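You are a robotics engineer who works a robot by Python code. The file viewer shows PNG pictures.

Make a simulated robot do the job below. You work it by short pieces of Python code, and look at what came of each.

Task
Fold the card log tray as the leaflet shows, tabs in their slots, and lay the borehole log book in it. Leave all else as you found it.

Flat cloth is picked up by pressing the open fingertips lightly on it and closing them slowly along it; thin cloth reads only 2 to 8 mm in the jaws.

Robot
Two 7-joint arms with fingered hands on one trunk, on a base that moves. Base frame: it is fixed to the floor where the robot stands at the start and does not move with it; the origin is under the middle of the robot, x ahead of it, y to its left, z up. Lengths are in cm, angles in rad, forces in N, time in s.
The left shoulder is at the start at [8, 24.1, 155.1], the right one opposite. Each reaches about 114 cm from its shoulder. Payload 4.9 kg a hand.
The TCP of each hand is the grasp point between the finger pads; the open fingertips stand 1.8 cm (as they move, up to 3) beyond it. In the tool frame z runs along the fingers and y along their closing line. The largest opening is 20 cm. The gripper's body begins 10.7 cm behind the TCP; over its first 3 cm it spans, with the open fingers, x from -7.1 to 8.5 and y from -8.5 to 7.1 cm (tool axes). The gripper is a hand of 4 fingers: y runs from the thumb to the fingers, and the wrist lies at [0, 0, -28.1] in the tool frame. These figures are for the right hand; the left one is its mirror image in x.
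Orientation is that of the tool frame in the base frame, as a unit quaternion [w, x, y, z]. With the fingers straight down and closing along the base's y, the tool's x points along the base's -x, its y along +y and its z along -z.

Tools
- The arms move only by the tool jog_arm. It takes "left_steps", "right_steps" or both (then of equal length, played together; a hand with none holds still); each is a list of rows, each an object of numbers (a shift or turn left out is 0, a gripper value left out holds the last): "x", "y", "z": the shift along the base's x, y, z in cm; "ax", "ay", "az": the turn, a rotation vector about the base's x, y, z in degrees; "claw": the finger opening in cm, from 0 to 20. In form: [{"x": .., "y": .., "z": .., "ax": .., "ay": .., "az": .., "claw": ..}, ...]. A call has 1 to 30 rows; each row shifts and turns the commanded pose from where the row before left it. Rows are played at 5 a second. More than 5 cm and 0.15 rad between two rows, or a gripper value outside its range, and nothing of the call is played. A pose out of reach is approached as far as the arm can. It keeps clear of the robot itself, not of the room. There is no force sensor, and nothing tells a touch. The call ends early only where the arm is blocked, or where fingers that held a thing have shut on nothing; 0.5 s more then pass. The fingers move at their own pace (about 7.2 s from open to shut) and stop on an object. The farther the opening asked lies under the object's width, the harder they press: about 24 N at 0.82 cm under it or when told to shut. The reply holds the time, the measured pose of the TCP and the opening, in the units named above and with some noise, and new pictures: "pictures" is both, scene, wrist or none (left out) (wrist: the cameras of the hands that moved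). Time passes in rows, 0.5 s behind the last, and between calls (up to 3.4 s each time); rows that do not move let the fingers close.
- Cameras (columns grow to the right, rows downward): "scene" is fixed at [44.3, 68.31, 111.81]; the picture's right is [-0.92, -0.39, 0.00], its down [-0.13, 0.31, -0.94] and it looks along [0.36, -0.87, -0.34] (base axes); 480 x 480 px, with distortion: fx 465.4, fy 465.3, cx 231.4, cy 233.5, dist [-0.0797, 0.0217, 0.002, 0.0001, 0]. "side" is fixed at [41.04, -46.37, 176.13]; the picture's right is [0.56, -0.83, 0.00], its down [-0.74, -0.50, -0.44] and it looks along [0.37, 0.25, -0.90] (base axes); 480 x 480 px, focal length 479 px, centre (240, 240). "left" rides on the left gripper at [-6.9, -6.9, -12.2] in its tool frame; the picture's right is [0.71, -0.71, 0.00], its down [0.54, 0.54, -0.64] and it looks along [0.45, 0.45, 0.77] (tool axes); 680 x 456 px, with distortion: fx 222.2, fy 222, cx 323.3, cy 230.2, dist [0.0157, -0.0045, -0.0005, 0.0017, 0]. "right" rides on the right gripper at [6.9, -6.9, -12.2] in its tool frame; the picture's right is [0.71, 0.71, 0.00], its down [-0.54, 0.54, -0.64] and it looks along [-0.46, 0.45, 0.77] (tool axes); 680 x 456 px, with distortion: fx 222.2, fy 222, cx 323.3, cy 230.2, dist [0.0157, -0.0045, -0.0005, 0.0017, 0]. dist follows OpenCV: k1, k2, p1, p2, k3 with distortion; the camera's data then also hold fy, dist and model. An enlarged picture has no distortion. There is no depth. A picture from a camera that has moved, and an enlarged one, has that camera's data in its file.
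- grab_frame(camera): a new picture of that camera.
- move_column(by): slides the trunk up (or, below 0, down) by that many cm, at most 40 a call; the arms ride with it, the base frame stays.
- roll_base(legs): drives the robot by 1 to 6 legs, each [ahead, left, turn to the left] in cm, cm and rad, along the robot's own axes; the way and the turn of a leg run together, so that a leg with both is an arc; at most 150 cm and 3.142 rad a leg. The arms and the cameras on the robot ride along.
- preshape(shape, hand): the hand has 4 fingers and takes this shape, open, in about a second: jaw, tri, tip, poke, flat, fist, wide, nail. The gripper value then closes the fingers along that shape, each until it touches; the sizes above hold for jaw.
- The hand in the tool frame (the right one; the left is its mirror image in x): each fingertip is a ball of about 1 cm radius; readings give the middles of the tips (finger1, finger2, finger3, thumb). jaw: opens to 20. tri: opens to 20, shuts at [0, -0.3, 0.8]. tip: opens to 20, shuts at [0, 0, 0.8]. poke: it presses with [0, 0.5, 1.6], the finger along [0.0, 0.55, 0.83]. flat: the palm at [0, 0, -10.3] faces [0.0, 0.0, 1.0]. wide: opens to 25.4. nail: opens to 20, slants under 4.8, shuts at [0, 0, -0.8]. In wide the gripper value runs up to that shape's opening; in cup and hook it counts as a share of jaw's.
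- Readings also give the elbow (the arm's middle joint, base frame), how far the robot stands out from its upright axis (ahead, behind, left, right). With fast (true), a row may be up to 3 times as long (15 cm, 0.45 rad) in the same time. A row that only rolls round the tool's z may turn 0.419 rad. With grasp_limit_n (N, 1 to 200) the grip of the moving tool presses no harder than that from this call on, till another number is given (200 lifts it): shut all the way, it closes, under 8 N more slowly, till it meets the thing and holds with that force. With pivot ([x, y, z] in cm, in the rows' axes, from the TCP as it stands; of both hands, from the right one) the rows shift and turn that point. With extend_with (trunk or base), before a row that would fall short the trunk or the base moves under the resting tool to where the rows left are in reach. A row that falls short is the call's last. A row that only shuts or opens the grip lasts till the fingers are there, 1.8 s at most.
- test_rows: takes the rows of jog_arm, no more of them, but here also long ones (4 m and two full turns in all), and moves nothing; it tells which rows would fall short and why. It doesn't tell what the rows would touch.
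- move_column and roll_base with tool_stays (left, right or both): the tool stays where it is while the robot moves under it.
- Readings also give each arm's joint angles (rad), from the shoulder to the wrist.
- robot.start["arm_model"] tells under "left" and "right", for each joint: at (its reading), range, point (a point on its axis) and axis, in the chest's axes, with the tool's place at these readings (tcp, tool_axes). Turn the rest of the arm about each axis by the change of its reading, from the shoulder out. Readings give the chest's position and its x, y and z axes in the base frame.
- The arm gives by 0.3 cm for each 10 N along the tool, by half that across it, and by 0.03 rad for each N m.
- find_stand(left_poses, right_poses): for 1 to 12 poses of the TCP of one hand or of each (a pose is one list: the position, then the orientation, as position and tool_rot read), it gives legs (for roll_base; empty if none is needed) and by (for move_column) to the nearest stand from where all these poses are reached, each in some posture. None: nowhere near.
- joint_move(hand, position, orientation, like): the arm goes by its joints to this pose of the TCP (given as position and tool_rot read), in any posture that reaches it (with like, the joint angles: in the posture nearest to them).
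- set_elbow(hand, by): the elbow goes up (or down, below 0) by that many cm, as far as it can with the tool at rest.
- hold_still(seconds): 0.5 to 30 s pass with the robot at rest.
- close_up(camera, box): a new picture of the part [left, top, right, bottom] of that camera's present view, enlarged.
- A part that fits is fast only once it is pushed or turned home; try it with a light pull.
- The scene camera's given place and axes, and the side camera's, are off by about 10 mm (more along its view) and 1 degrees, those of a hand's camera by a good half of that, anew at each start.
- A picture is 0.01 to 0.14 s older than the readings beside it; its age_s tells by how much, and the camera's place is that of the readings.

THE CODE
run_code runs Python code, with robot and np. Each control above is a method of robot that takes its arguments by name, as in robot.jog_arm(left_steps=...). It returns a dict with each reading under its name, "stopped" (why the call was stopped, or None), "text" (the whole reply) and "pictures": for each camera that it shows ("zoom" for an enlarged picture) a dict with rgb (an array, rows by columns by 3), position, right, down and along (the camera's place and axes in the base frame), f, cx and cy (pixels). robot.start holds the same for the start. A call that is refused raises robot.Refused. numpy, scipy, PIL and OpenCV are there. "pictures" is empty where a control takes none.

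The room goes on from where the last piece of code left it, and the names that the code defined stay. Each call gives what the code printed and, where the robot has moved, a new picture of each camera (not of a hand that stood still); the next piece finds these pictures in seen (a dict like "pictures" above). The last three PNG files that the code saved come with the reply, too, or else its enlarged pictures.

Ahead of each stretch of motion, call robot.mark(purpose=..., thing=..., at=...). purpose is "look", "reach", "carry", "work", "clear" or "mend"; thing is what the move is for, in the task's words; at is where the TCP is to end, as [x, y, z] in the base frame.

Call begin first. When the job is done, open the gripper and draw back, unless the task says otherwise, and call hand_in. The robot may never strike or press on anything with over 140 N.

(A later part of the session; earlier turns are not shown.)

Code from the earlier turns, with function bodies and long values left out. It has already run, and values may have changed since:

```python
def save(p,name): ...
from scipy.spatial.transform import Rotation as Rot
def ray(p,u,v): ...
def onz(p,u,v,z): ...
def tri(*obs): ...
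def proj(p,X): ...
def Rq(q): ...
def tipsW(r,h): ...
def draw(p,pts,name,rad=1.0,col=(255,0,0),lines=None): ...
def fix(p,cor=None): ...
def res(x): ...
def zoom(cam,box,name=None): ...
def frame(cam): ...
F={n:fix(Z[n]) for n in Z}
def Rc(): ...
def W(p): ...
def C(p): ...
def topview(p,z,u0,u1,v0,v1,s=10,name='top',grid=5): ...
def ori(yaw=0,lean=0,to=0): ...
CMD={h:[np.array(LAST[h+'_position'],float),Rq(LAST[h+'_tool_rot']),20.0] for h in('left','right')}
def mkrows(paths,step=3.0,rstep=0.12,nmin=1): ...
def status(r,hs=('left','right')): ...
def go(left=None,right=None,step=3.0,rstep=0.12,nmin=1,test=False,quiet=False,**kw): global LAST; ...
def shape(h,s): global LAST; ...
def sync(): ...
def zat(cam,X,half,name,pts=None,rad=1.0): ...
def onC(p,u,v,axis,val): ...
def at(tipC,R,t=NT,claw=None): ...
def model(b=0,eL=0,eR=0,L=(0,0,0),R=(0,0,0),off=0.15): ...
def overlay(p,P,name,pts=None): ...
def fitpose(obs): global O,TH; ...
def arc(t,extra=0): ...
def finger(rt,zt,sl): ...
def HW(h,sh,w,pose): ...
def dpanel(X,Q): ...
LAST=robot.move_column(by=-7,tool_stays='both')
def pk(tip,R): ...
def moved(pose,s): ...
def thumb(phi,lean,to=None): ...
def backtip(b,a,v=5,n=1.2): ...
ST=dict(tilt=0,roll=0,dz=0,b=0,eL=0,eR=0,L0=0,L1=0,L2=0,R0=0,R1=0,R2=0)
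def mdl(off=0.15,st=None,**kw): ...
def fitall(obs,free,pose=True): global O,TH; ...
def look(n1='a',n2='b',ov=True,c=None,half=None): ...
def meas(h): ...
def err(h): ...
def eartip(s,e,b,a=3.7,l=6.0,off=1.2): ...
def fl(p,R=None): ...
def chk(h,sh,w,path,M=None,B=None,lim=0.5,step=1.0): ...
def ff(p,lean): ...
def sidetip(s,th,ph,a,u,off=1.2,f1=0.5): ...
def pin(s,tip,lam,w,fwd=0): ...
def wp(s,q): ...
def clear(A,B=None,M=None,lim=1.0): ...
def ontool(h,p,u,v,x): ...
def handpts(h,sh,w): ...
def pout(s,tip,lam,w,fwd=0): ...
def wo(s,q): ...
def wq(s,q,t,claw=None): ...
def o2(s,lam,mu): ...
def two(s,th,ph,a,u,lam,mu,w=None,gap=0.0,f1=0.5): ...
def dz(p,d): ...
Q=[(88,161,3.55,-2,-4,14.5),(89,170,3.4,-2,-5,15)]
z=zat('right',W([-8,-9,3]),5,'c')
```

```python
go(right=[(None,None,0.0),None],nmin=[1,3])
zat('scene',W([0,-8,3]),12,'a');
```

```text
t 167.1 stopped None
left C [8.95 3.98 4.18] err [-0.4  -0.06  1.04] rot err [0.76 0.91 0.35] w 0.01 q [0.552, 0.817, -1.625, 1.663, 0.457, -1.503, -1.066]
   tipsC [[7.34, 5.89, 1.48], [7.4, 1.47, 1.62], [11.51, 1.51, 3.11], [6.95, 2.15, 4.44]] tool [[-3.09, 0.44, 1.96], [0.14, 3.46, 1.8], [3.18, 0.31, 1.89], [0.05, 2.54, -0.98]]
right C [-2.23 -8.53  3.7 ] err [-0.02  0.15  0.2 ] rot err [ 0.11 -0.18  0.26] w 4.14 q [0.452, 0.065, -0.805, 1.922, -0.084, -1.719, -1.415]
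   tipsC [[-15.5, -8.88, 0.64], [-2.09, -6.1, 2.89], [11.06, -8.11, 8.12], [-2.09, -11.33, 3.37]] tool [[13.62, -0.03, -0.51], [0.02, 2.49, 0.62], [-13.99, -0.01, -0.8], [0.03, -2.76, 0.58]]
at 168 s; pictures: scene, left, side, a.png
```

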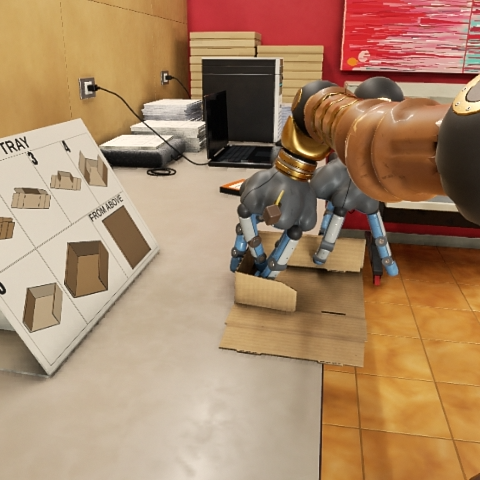

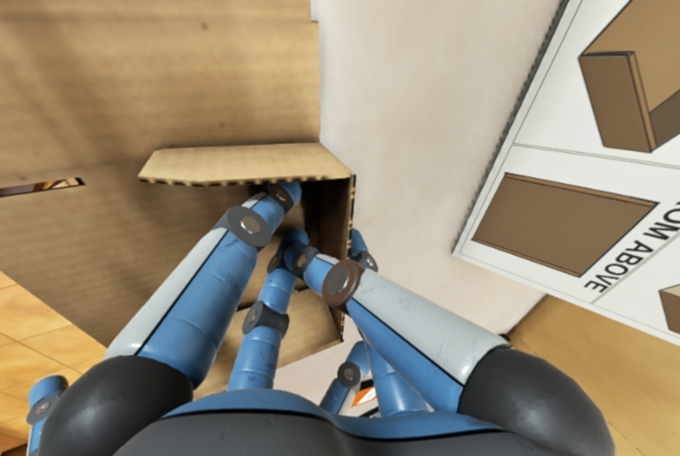

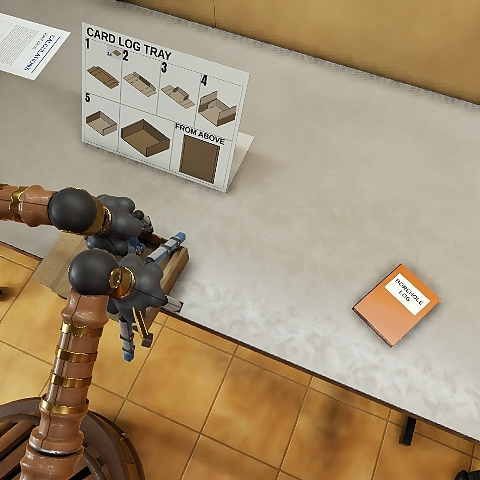

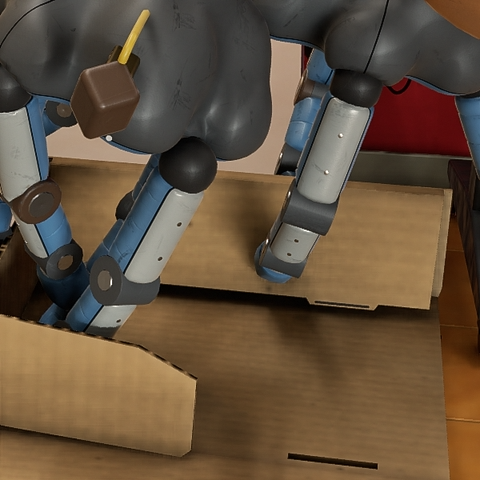

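```python
tT=np.array([0.03,-2.76,0.58]);Rb=CMD['right'][1].copy();print(C(CMD['right'][0]+Rb@tT))
def tw(psi,th): return at(th,Rot.from_euler('z',psi,degrees=True).as_matrix()@Rb,tT)
BL_=HW('left','flat',0,meas('left'))
TW=[(-15,[-2.6,-11.35,3.0]),(-30,[-3.2,-11.2,2.8]),(-42,[-3.6,-11.05,2.7]),(-52,[-3.9,-10.9,2.7]),(-62,[-4.1,-10.7,2.7])]
for q in TW:
    p=tw(*q);print(q[0],C(p[0]+p[1]@[0,2.45,.55]),clear(HW('right','tip',3.2,p),BL_,{k:v for k,v in mdl(0).items() if k[0]!='R'},1.5))
r=go(right=[tw(*q) for q in TW],test=True)
```

```text
[ -2.09 -11.48   3.17]
-15 [-1.24 -6.34  2.58] desk:f2 1.26, other:body 0.24, base:f2 0.96
-30 [-0.58 -6.71  2.38] desk:f2 1.06, other:body -0.62, base:f2 0.76, eR:f2 1.36
-42 [-0.11 -7.2   2.28] desk:f2 0.96, desk:th 1.41, other:body -1.33, base:f1 1.22, base:f2 0.66, eR:f2 0.70
-52 [ 0.21 -7.72  2.28] desk:f2 0.96, desk:th 1.41, other:body -1.95, base:f1 -0.46, base:f2 0.66, eR:f2 0.10
-62 [ 0.5  -8.28  2.28] desk:f2 0.96, desk:th 1.42, other:body -2.65, base:f1 -0.91, base:f2 0.66, base:th 1.49, eR:f2 -0.50
12 right hand would fall short: row 8, 9, 10, 11, 12 (row 8: the arm would meet the other arm; short by 0.1 cm and 0.087 rad; the last pose is in reach with the trunk moved by -20.0 cm; with extend_with the robot looks for a place from which the rows are in reach)
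right fingertips at the last pose, as now bent (base frame): [[51.7, -1.1, 75.0], [62.1, -10.1, 77.3], [68.5, -21.7, 82.4], [57.9, -13.2, 77.7]]
at 170 s; pictures: scene, left, side
```

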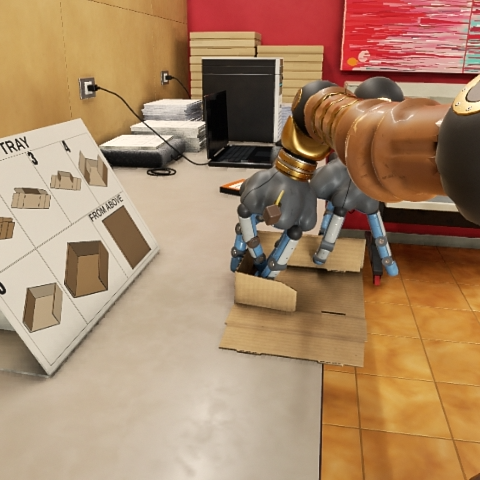

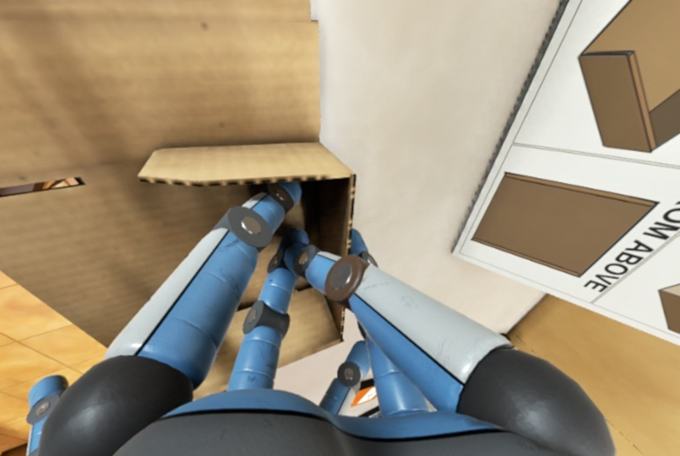

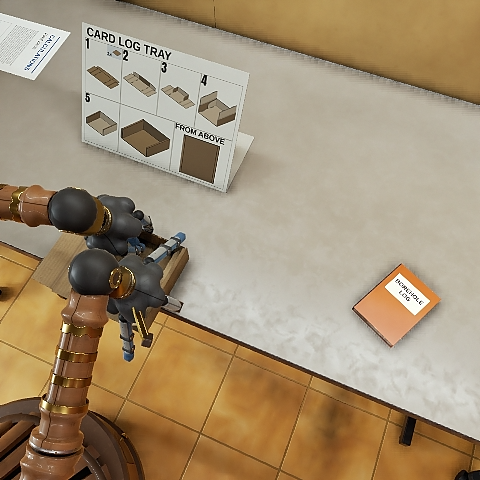

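```python
def tw(s,psi,lam,mu,th,t): return at(th,o2(s,lam,mu)@Rot.from_euler('z',-s*psi,degrees=True).as_matrix(),t)
TW=[(15,-5,13,[-2.9,-11.35,3.0]),(30,-4,11,[-3.9,-11.2,2.8]),(42,-3,9,[-4.6,-11.05,2.7]),(52,-3,7,[-5.1,-10.9,2.6]),(62,-3,6,[-5.4,-10.7,2.6])]
for q in TW:
    p=tw(-1,*q,tT);print(q[0],C(p[0]+p[1]@[0,2.45,.55]),clear(HW('right','tip',3.2,p),BL_,{k:v for k,v in mdl(0).items() if k[0]!='R'},1.5))
r=go(right=[tw(-1,*q,tT) for q in TW],test=True)
```

```text
15 [-1.56 -6.31  2.9 ] other:body 1.16, base:f2 1.28
30 [-1.32 -6.68  3.02] other:f2 1.34, base:f2 1.41
42 [-1.14 -7.17  3.08] base:f2 1.47, eR:f2 1.28
52 [-1.01 -7.69  2.97] base:f2 1.36, base:th 1.48, eR:f2 0.79
62 [-0.81 -8.26  2.98] base:f2 1.38, base:th 1.38, eR:f2 0.18
12 every row is in reach
right fingertips at the last pose, as now bent (base frame): [[50.4, -0.9, 77.6], [60.8, -10.3, 78.0], [67.1, -22.7, 80.6], [56.6, -13.4, 77.6]]
at 172 s; pictures: scene, left, side
```

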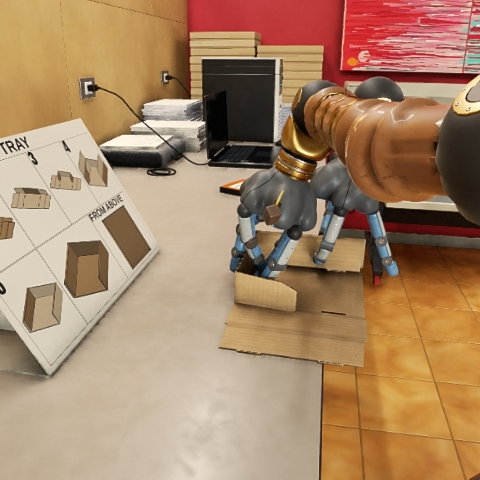

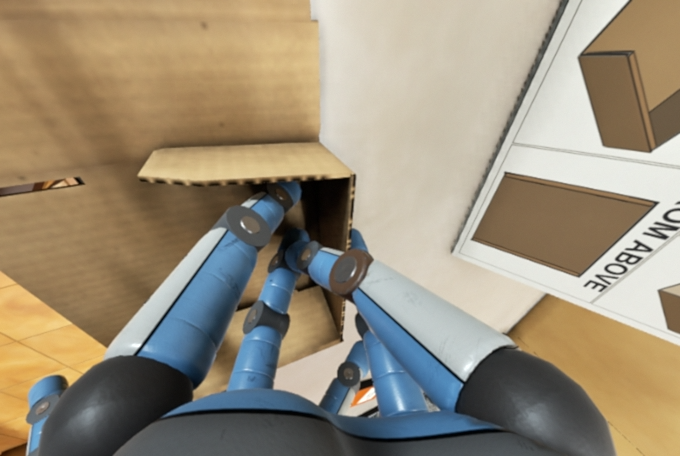

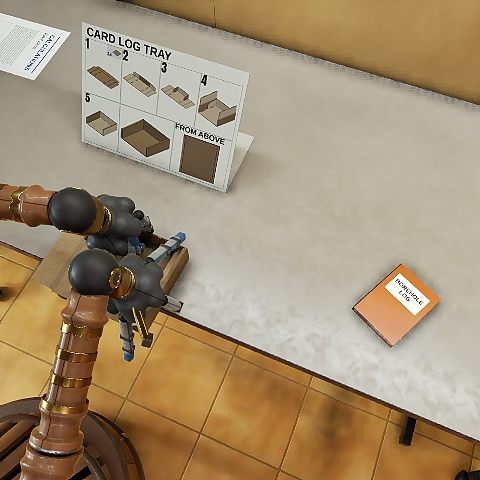

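```python
TW=[(15,-6,12,[-2.9,-11.35,3.0]),(30,-7,10,[-3.7,-11.2,2.9]),(42,-8,8,[-4.3,-11.05,2.8]),(52,-9,6,[-4.8,-10.9,2.7]),(62,-9,5,[-5.1,-10.7,2.7])]
for q in TW:
    p=tw(-1,*q,tT);print(q[0],C(p[0]+p[1]@[0,2.45,.55]),clear(HW('right','tip',3.2,p),BL_,None,1.5))
r=go(right=[tw(-1,*q,tT) for q in TW],test=True)
if 'every row' in r['text']:
    go(right=[tw(-1,*q,tT) for q in TW[:3]],step=0.5,rstep=0.08)
    ST.update(R0=80,R1=84,R2=82);look(ov=True,c=[0,-6,3],half=13);z=zat('scene',W([-5,-9,2]),6,'c')
```

```text
15 [-1.56 -6.32  2.79] desk:f2 1.47, other:body 0.81
30 [-1.11 -6.68  2.83] other:body 0.49
42 [-0.83 -7.16  2.78] desk:f2 1.46, other:body 0.22
52 [-0.7  -7.68  2.66] desk:f2 1.34, other:body 0.13
62 [-0.51 -8.24  2.75] desk:f2 1.43, other:body 0.02
12 every row is in reach
right fingertips at the last pose, as now bent (base frame): [[50.7, -1.0, 76.3], [61.1, -10.2, 77.7], [67.4, -22.3, 81.6], [57.0, -13.3, 77.7]]
t 177.1 stopped None
left C [8.96 4.02 4.13] err [-0.4  -0.02  0.99] rot err [0.76 0.91 0.35] w 19.54 q [0.552, 0.817, -1.627, 1.665, 0.456, -1.503, -1.066]
   tipsC [[7.35, 5.93, 1.43], [7.44, 1.62, 1.6], [11.52, 1.55, 3.06], [6.74, 2.06, 4.41]] tool [[-3.09, 0.44, 1.96], [0.09, 3.35, 1.79], [3.18, 0.31, 1.89], [0.01, 2.77, -1.08]]
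right C [-2.6  -8.68  3.58] err [-0.07  0.24  0.24] rot err [ 0.08 -0.17  0.3 ] w 4.13 q [0.332, 0.155, -0.744, 1.845, -0.07, -1.854, -0.627]
   tipsC [[-12.75, 0.14, 1.4], [-0.87, -6.56, 2.81], [7.62, -17.6, 7.12], [-4.35, -10.82, 3.03]] tool [[13.62, -0.03, -0.51], [0.24, 2.74, 0.71], [-13.99, -0.01, -0.8], [0.03, -2.76, 0.58]]
at 177 s; pictures: scene, right, side, a.png, b.png, c.png
```

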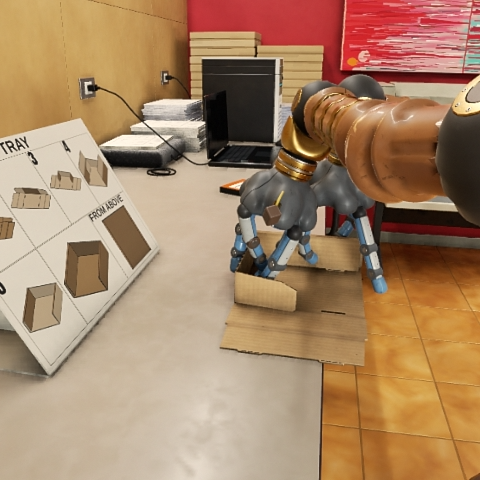

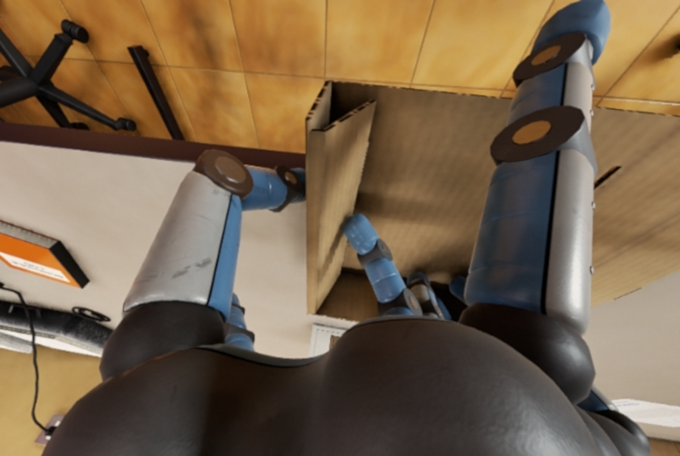

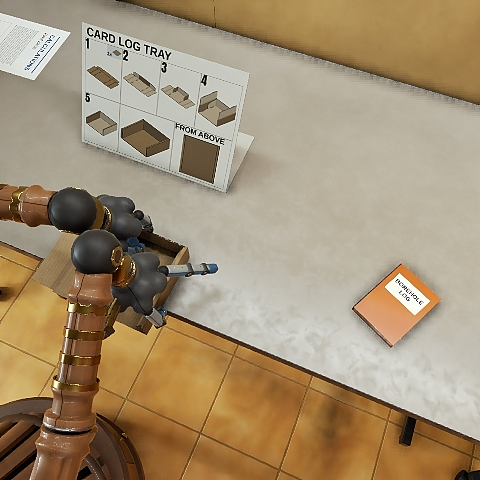

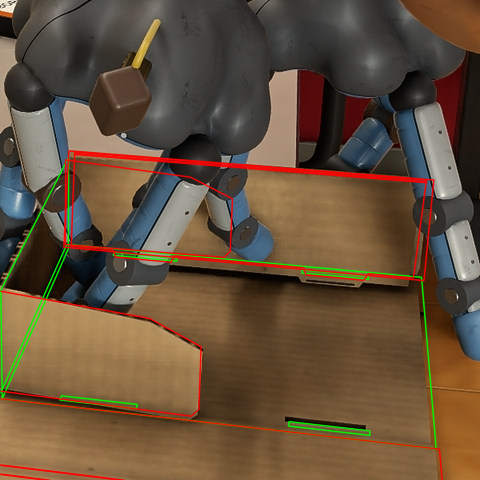

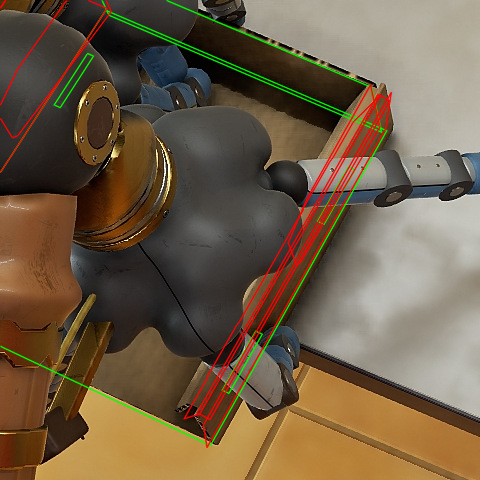

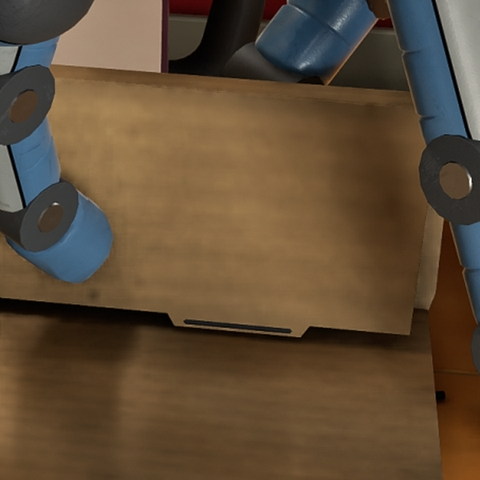

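```python
TW2=[(52,-8,6,[-4.8,-11.1,2.7]),(60,-8,5,[-5.1,-11.1,2.6])]
go(right=[tw(-1,*q,tT) for q in TW2],step=0.5,rstep=0.06)
look(ov=False,c=[0,-6,3],half=13);z=zat('right',W([-9.5,-8.5,3]),4,'c')
```

```text
t 178.8 stopped None
left C [9.01 4.   4.17] err [-0.35 -0.04  1.03] rot err [0.59 0.85 0.43] w 0.0 q [0.552, 0.817, -1.625, 1.663, 0.457, -1.499, -1.066]
   tipsC [[7.22, 5.78, 1.45], [7.53, 1.54, 1.58], [11.59, 1.4, 3.14], [6.86, 2.09, 4.43]] tool [[-3.12, 0.65, 1.91], [0.14, 3.38, 1.86], [3.29, 0.38, 1.87], [0.01, 2.69, -1.03]]
right C [-2.71 -9.23  3.64] err [0.05 0.42 0.45] rot err [ 0.38 -0.44  0.95] w 4.42 q [0.332, 0.185, -0.738, 1.82, -0.028, -1.894, -0.316]
   tipsC [[-9.76, 2.54, 2.06], [-0.75, -6.77, 2.87], [4.32, -20.87, 6.54], [-5.02, -10.72, 3.02]] tool [[13.8, 0.07, -0.66], [1.21, 2.94, 0.63], [-13.88, 0.0, -0.66], [0.03, -2.76, 0.58]]
at 179 s; pictures: scene, right, left, side, a.png, b.png, c.png
```

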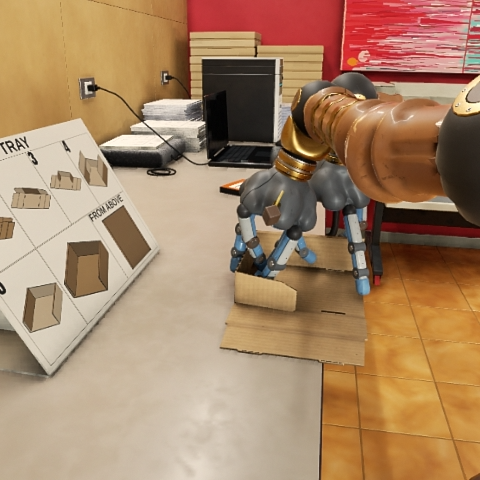

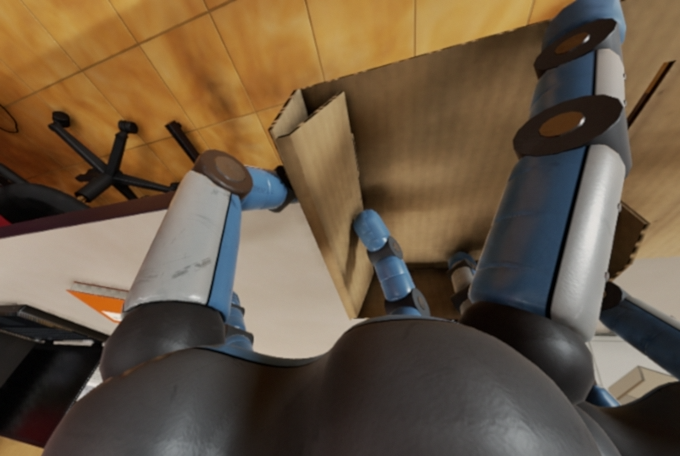

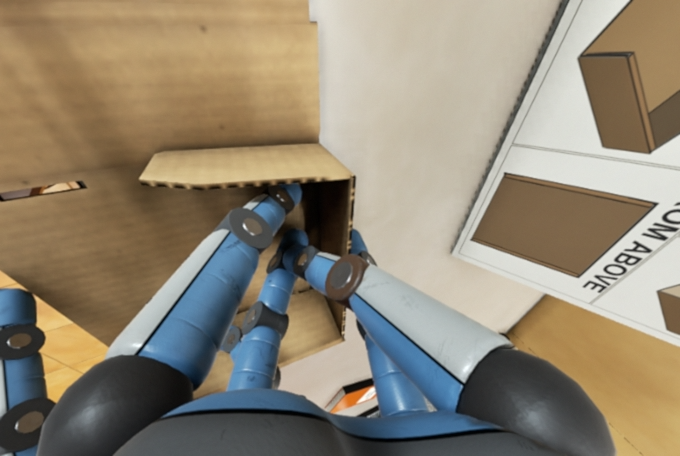

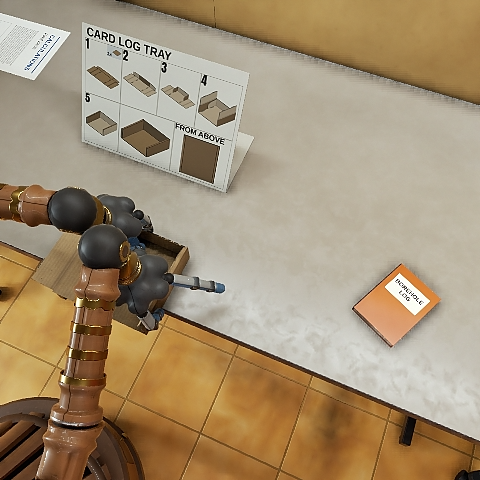

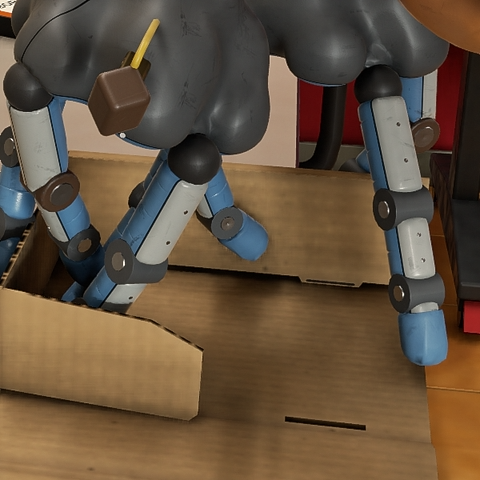

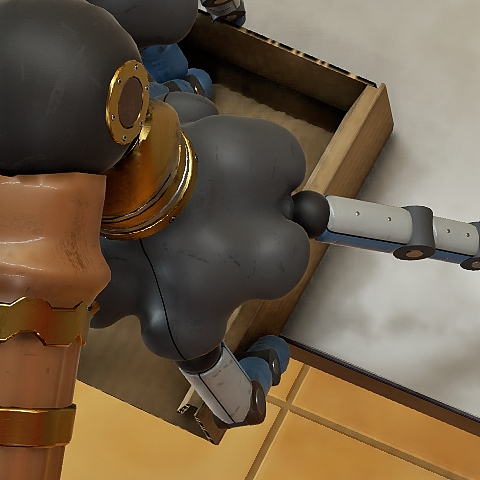

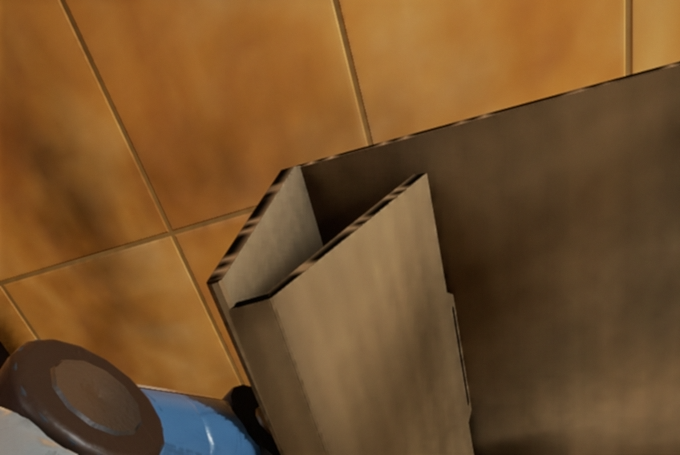

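```python
c=F['c']
for nm,u,v,U in[('hinge',292,168,-10.2),('wall top',214,284,-10.22),('strip out',232,307,-9.8),('strip in',270,298,-9.8),('flap end',421,175,-9.52),('base',600,85,-10.08),('tab',456,305,-6.9)]: print(nm,onC(c,u,v,0,U))
a=zat('scene',W([-5,-9,2]),6,'a');b=zat('side',W([-9,-9,3]),5,'b');overlay(c,mdl(0,R0=85,R1=85,R2=78),'c')
```

```text
hinge [-10.2   -9.45   1.54]
wall top [-10.22  -9.6    6.46]
strip out [-9.8  -9.56  6.27]
strip in [-9.8  -8.99  6.23]
flap end [-9.52 -7.15  1.32]
base [-10.08  -3.92   0.8 ]
tab [-6.9  -6.88  1.22]
at 179 s; pictures: a.png, b.png, c.png
```

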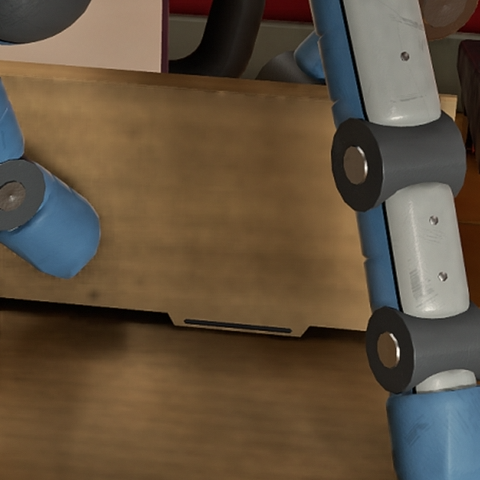

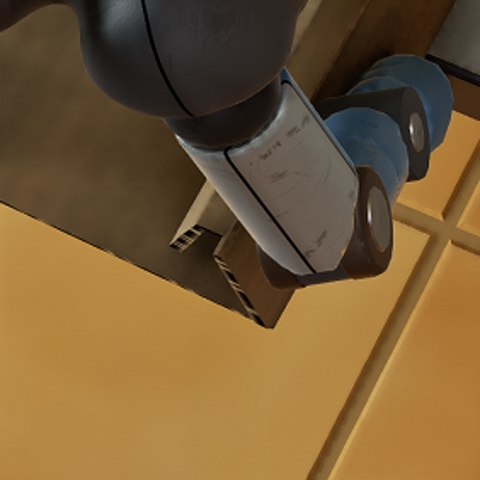

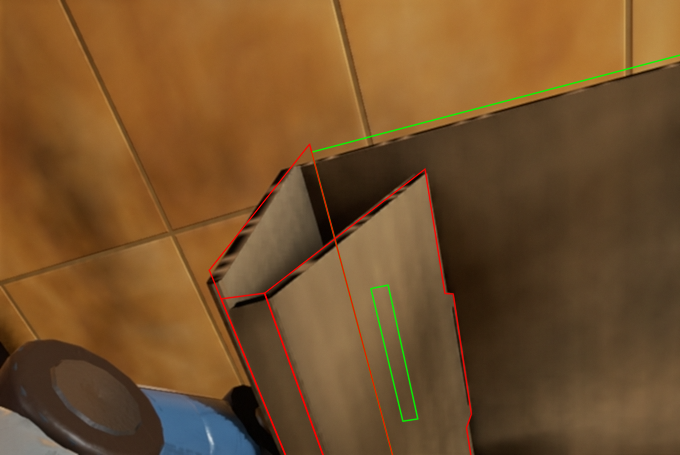

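```python
TW3=[(60,-5,5,[-5.1,-11.0,2.85]),(61,-1,5,[-5.1,-10.95,2.9])]
go(right=[tw(-1,*q,tT) for q in TW3],step=0.2,rstep=0.03)
look(ov=False,c=[0,-6,3],half=13);z=zat('right',W([-9.5,-8.5,3]),4,'c')
```

```text
t 180.3 stopped None
left C [9.23 3.78 4.22] err [-0.12 -0.26  1.08] rot err [0.26 0.92 0.25] w 0.0 q [0.555, 0.815, -1.623, 1.665, 0.457, -1.494, -1.068]
   tipsC [[7.49, 5.68, 1.47], [7.59, 1.32, 1.56], [12.04, 1.22, 3.11], [7.01, 1.85, 4.56]] tool [[-3.19, 0.53, 1.94], [0.01, 3.5, 1.89], [3.38, 0.21, 2.04], [0.0, 2.74, -1.12]]
right C [-2.71 -9.3   3.63] err [ 0.02  0.32 -0.04] rot err [ 0.24 -0.38  0.93] w 3.74 q [0.361, 0.169, -0.688, 1.841, 0.084, -1.878, -0.335]
   tipsC [[-8.75, 1.26, 2.59], [-1.21, -7.07, 3.19], [3.36, -19.92, 4.02], [-4.76, -10.48, 2.84]] tool [[12.21, -0.01, 0.34], [1.21, 2.38, 0.55], [-12.23, -0.04, 0.31], [0.05, -2.42, 0.61]]
at 180 s; pictures: scene, right, side, a.png, b.png, c.png
```

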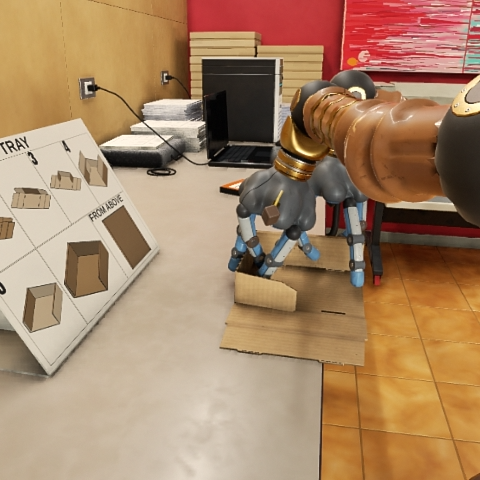

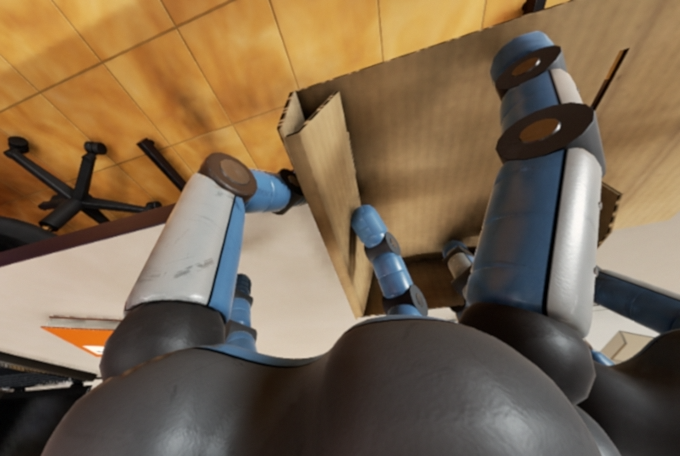

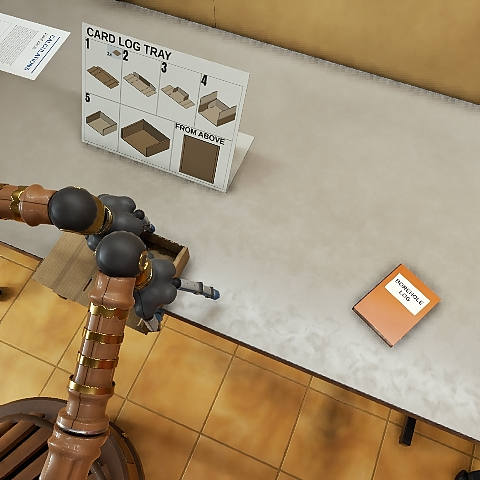

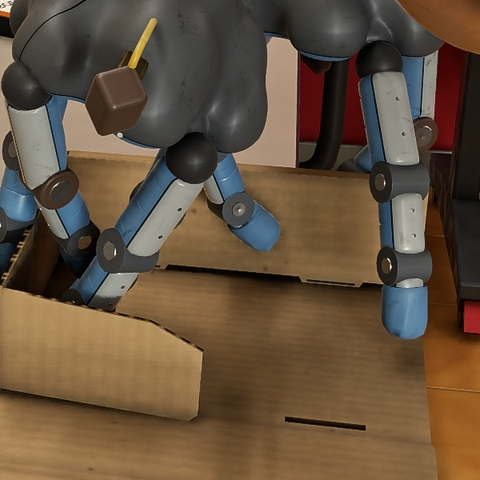

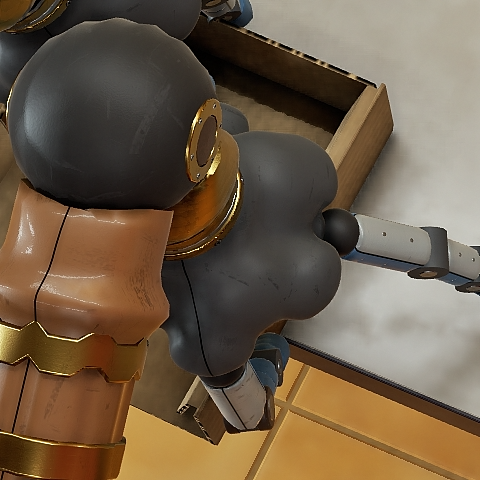

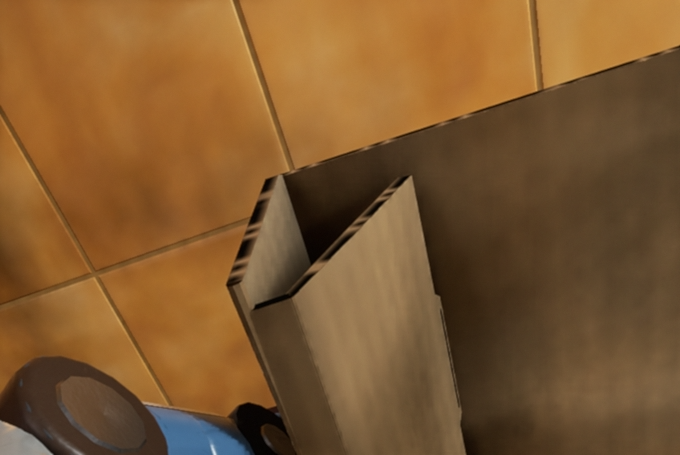

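```python
c1=F['c'];zat('side',W([8,-8,3]),5,'b');zat('right',W([8,-8,3]),5,'c');zat('scene',W([0,-7,1]),6.5,'a');
```

```text
at 180 s; pictures: b.png, c.png, a.png
```

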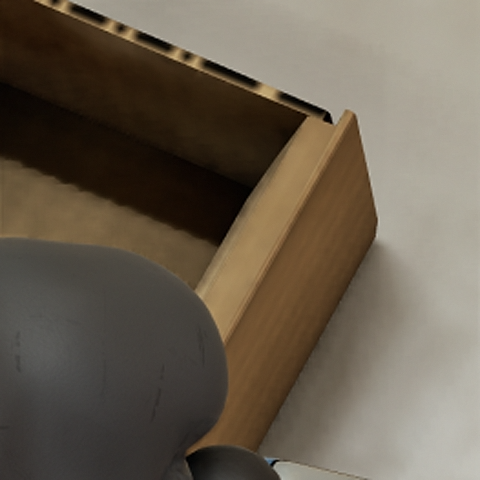

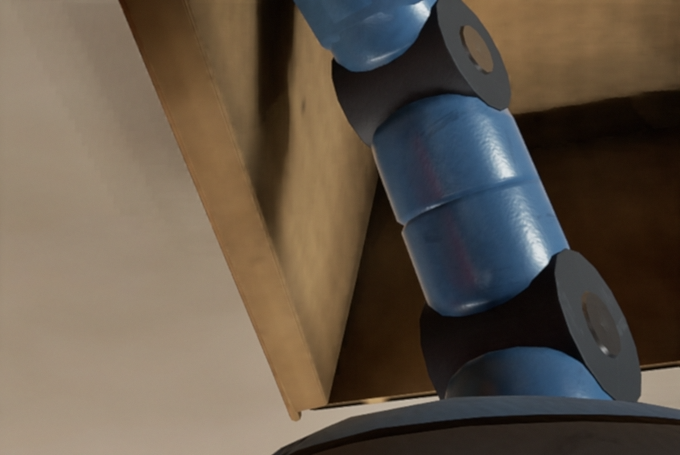

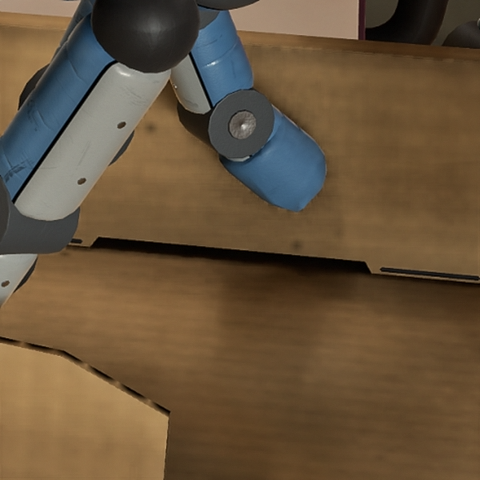

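```python
tC=np.array([0,0,0.58])
TW4=[(45,-2,7,[-2.5,-9.0,2.8]),(30,-3,9,[-2.2,-8.75,2.4]),(15,-3,11,[-2.0,-8.6,1.95]),(0,-3,12,[-1.9,-8.55,1.5])]
for q in TW4: print(clear(HW('right','tip',2.6,tw(-1,*q,tC)),BL_,{k:v for k,v in mdl(0).items() if k[0]!='R'},1.2))
go(right=[tw(-1,*q,tC) for q in TW4],step=0.5,rstep=0.1)
go(right=[tw(-1,0,-1,12,[-1.9,-8.6,2.0],tC),None],step=0.2,nmin=[1,3])
zat('scene',W([0,-7,1]),8,'a');z=zat('right',W([-9.5,-8.5,3]),4,'c')
```

```text
eR:f2 0.95
desk:f2 1.19, desk:th 1.04, other:body 0.93, base:f2 0.89, base:th 1.20
desk:f2 0.66, desk:th 0.67, other:body 1.03, base:f2 0.36, base:th 0.96
desk:f2 0.10, desk:th 0.34, other:body 0.98, base:f2 -0.20, base:th 0.75, back:f3 0.11, eR:f3 0.42
t 183.2 stopped None
left C [9.25 4.03 4.16] err [-0.1  -0.01  1.02] rot err [0.51 0.5  0.52] w 19.53 q [0.553, 0.817, -1.625, 1.66, 0.454, -1.494, -1.066]
   tipsC [[7.41, 6.01, 1.47], [7.82, 1.57, 1.38], [12.16, 1.4, 3.15], [7.22, 2.21, 4.39]] tool [[-3.3, 0.53, 1.84], [0.1, 3.41, 2.04], [3.52, 0.2, 1.98], [0.02, 2.56, -0.97]]
right C [-2.13 -8.67  3.05] err [-0.11 -0.15  0.98] rot err [ 1.    0.03 -2.49] w 3.58 q [0.442, 0.11, -0.789, 1.876, -0.003, -1.758, -1.344]
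   tipsC [[-13.32, -8.29, 0.08], [-1.99, -7.15, 3.05], [9.26, -10.37, 5.17], [-2.12, -10.71, 2.76]] tool [[11.57, 0.0, 0.59], [-0.08, 1.52, -0.04], [-11.63, -1.28, 0.34], [-0.02, -2.03, 0.37]]
t 184.9 stopped None
left C [9.24 3.97 4.14] err [-0.11 -0.07  1.  ] rot err [0.43 0.56 0.4 ] w 0.02 q [0.555, 0.815, -1.625, 1.662, 0.452, -1.492, -1.068]
   tipsC [[7.51, 5.91, 1.44], [7.78, 1.48, 1.56], [11.79, 1.35, 3.03], [7.13, 2.07, 4.23]] tool [[-3.2, 0.5, 1.89], [0.16, 3.4, 1.85], [3.25, 0.45, 1.95], [-0.01, 2.71, -0.87]]
right C [-2.09 -8.66  3.2 ] err [-0.07 -0.07  0.63] rot err [ 0.71  0.05 -2.19] w 3.52 q [0.452, 0.106, -0.775, 1.883, 0.03, -1.756, -1.363]
   tipsC [[-13.28, -8.24, 0.23], [-1.91, -7.15, 3.09], [9.41, -10.29, 5.14], [-2.07, -10.55, 2.76]] tool [[11.57, 0.0, 0.59], [-0.1, 1.51, 0.13], [-11.71, -1.2, 0.5], [0.0, -1.89, 0.46]]
at 185 s; pictures: scene, right, side, a.png, c.png
```

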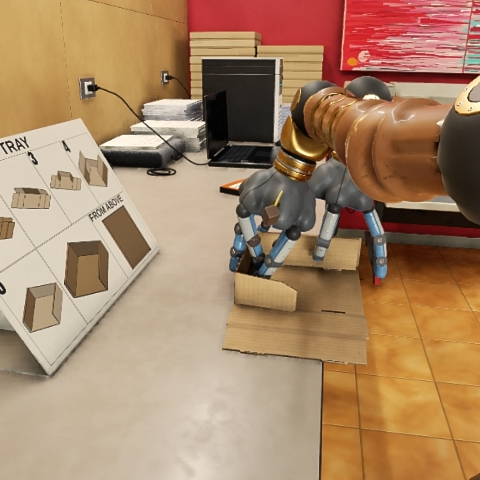

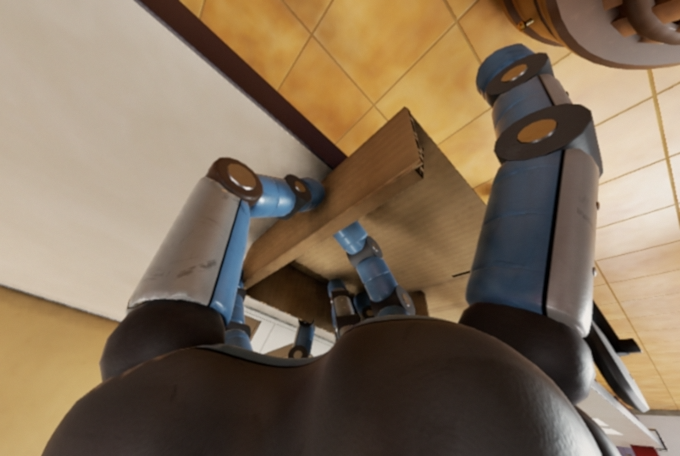

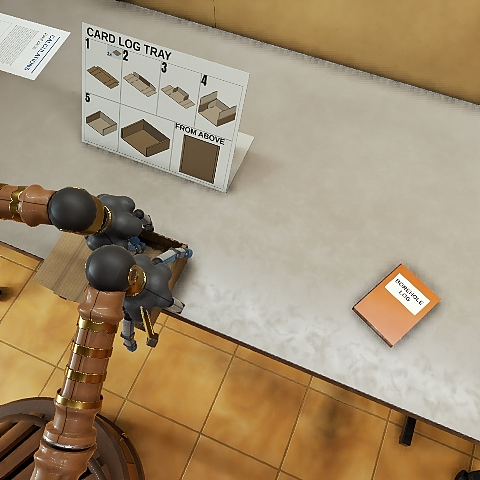

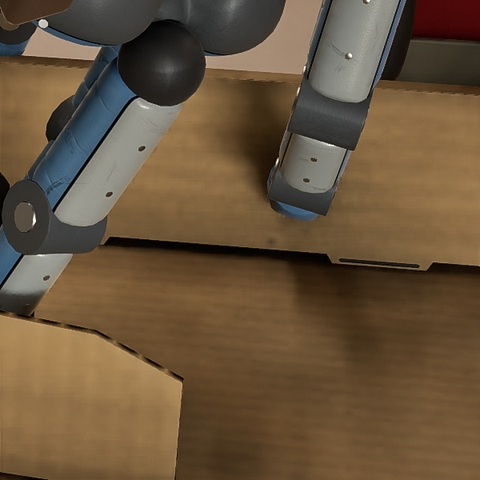

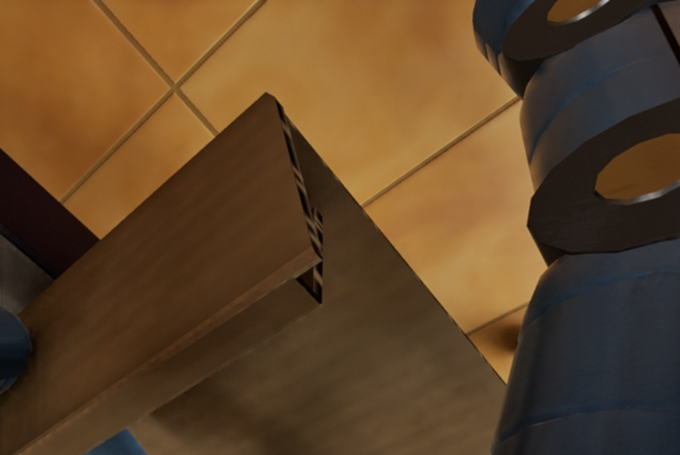

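```python
go(right=[tw(-1,8,0,15,[-2.0,-8.65,2.7],tC),tw(-1,10,4,17,[-2.0,-8.7,3.0],tC),None],step=0.25,rstep=0.05,nmin=[1,1,2])
zat('scene',W([0,-7,1]),8,'a');z=zat('right',W([-9.5,-8.5,3]),4,'c');zat('side',W([0,-3,2]),17,'b');
```

```text
t 187.0 stopped None
left C [9.18 3.97 4.16] err [-0.17 -0.07  1.02] rot err [0.86 0.86 0.37] w 0.02 q [0.55, 0.819, -1.625, 1.663, 0.456, -1.504, -1.066]
   tipsC [[7.43, 5.93, 1.48], [7.74, 1.62, 1.55], [11.86, 1.43, 3.19], [7.12, 2.22, 4.26]] tool [[-3.2, 0.5, 1.89], [0.09, 3.29, 1.89], [3.33, 0.26, 1.84], [-0.08, 2.57, -0.86]]
right C [-2.17 -8.72  3.6 ] err [0.   0.01 0.05] rot err [-0.55 -0.09  0.51] w 2.81 q [0.49, 0.023, -0.73, 1.948, 0.052, -1.662, -1.306]
   tipsC [[-12.91, -6.58, -0.18], [-1.92, -7.42, 3.39], [8.88, -10.84, 6.18], [-2.33, -10.54, 2.84]] tool [[11.57, 0.0, 0.59], [0.06, 1.3, 0.35], [-11.52, -0.06, 0.65], [0.04, -1.89, 0.57]]
at 187 s; pictures: scene, right, side, a.png, c.png, b.png
```

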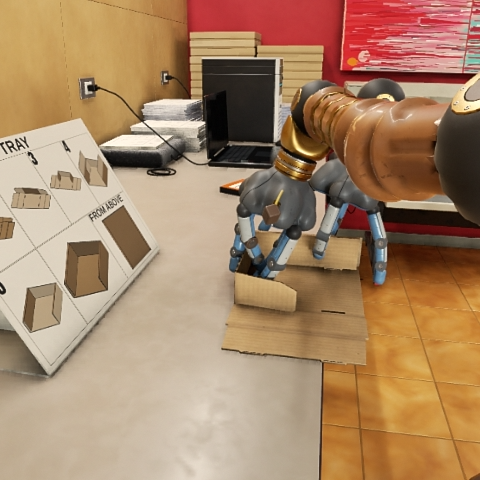

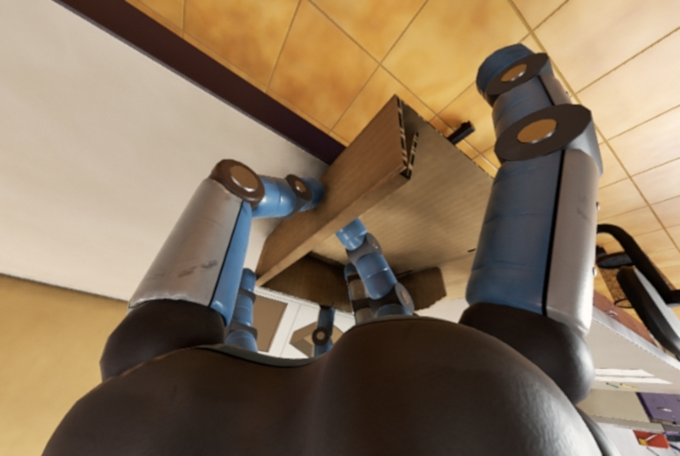

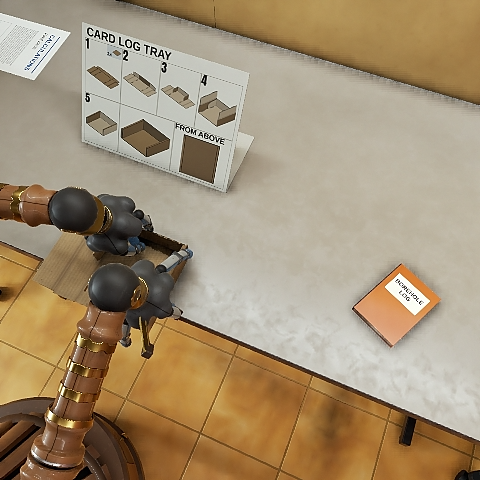

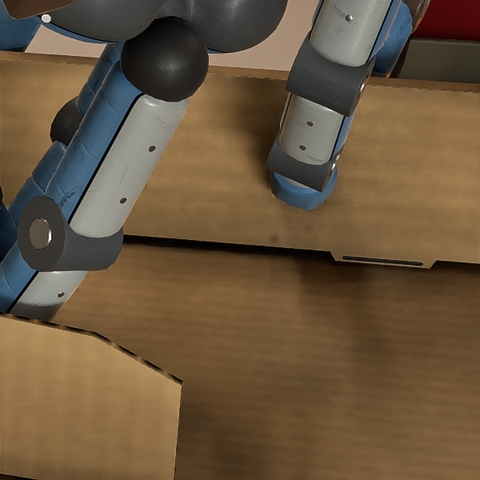

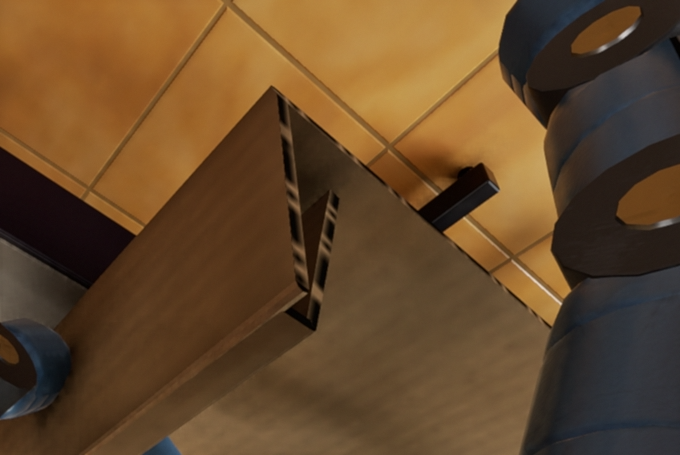

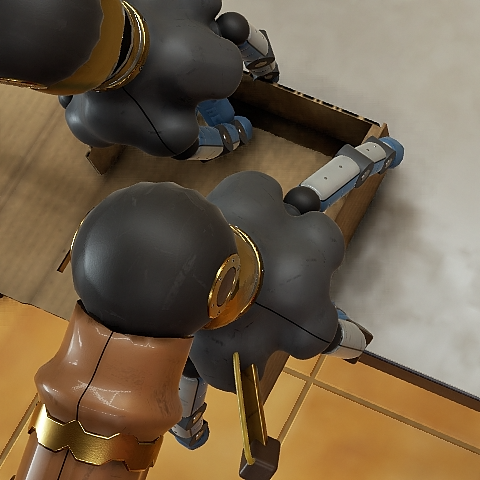

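```python
c=F['c'];a=F['a']
for nm,u,v,U in[('hinge',280,92,-10.2),('wall top',302,291,-10.22),('strip out',290,311,-9.8),('strip in',312,327,-9.8),('flap end',334,193,-9.52),('base',500,283,-10.08)]: print(nm,onC(c,u,v,0,U))
print('tab',onC(a,338,262,2,.3),onC(a,431,269,2,.3))
look('a2','b2',ov=False,c=[0,3,2])
```

```text
hinge [-10.2  -10.87   2.49]
wall top [-10.22 -10.94   7.16]
strip out [ -9.8  -10.62   6.9 ]
strip in [ -9.8  -10.2    6.89]
flap end [-9.52 -8.61  2.12]
base [-10.08  -3.75   1.32]
tab [-3.32 -7.46  0.3 ] [-6.36 -7.6   0.3 ]
at 187 s; pictures: a2.png, b2.png
```

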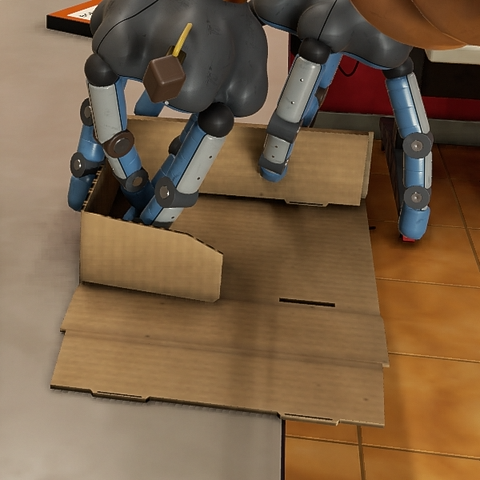

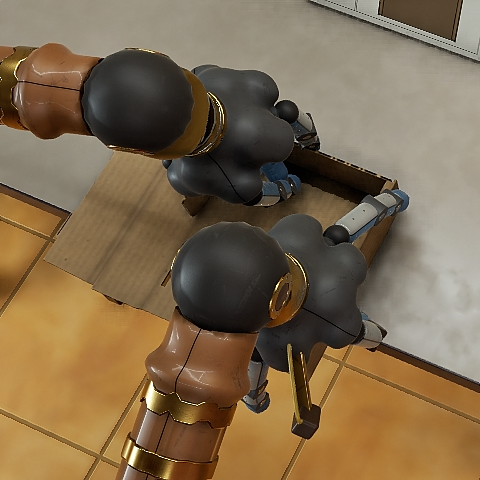

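```python
a2,b2=F['a2'],F['b2'];ST.update(R0=88,R1=85,R2=80)
fitall([(a2,280,299,'slot1-1',(0,3)),(a2,335,305,'slot1-1',(1,2)),(a2,384,423,'L2',1),(a2,50,384,'L2',10),(b2,44,258,'L2',1),(b2,163,286,'slot1-1',(1,2)),(b2,396,180,'R0',2,-.15),(a2,373,133,'R0',1),(a2,360,205,'R2',1,-.15),(a,338,262,'R2',4,-.15),(a,431,269,'R2',3,-.15),(c,280,92,'R0',0,0),(c,302,291,'R0',1,0),(c,312,327,'R2',0,0),(c,334,193,'R2',1,0),(a2,223,256,'eL',3,-.15)],['R0','R1','R2','b'])
print(mdl(0)['R2'][3],mdl(0)['R2'][0]);overlay(c,mdl(0),'c');status(LAST,['right'])
```

```text
pose [60.58 -2.18 75.03] 10.87 {'R0': 88.72, 'R1': 97.72, 'R2': 66.45, 'b': 91.72} [-0.3  1.2  0.2  0.8  1.   1.8 -0.1  0.6 -0.7  1.5 -0.1 -0.1  2.5  1.9  1.1  2.2  0.2  0.9 -3.5  1.1 -0.2  2.2  1.9 -3.7 -0.2 -0.9  0.2  1.1 -2.6
  2.2 -1.4  0.5]
desk edge [[-3.9858920656502157, 21.47576873140823], [-4.640474684300893, -28.04997327813021]]
[-6.9  -7.05  0.27] [-9.8  -8.75  5.82]
t 187.0 stopped None
right C [-2.75 -8.35  3.6 ] err [0.   0.01 0.05] rot err [-0.55 -0.07  0.51] w 2.81 q [0.49, 0.023, -0.73, 1.948, 0.052, -1.662, -1.306]
   tipsC [[-13.43, -5.94, -0.18], [-2.47, -7.05, 3.39], [8.24, -10.75, 6.18], [-2.96, -10.16, 2.84]] tool [[11.57, 0.0, 0.59], [0.06, 1.3, 0.35], [-11.52, -0.06, 0.65], [0.04, -1.89, 0.57]]
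at 187 s; pictures: c.png
```

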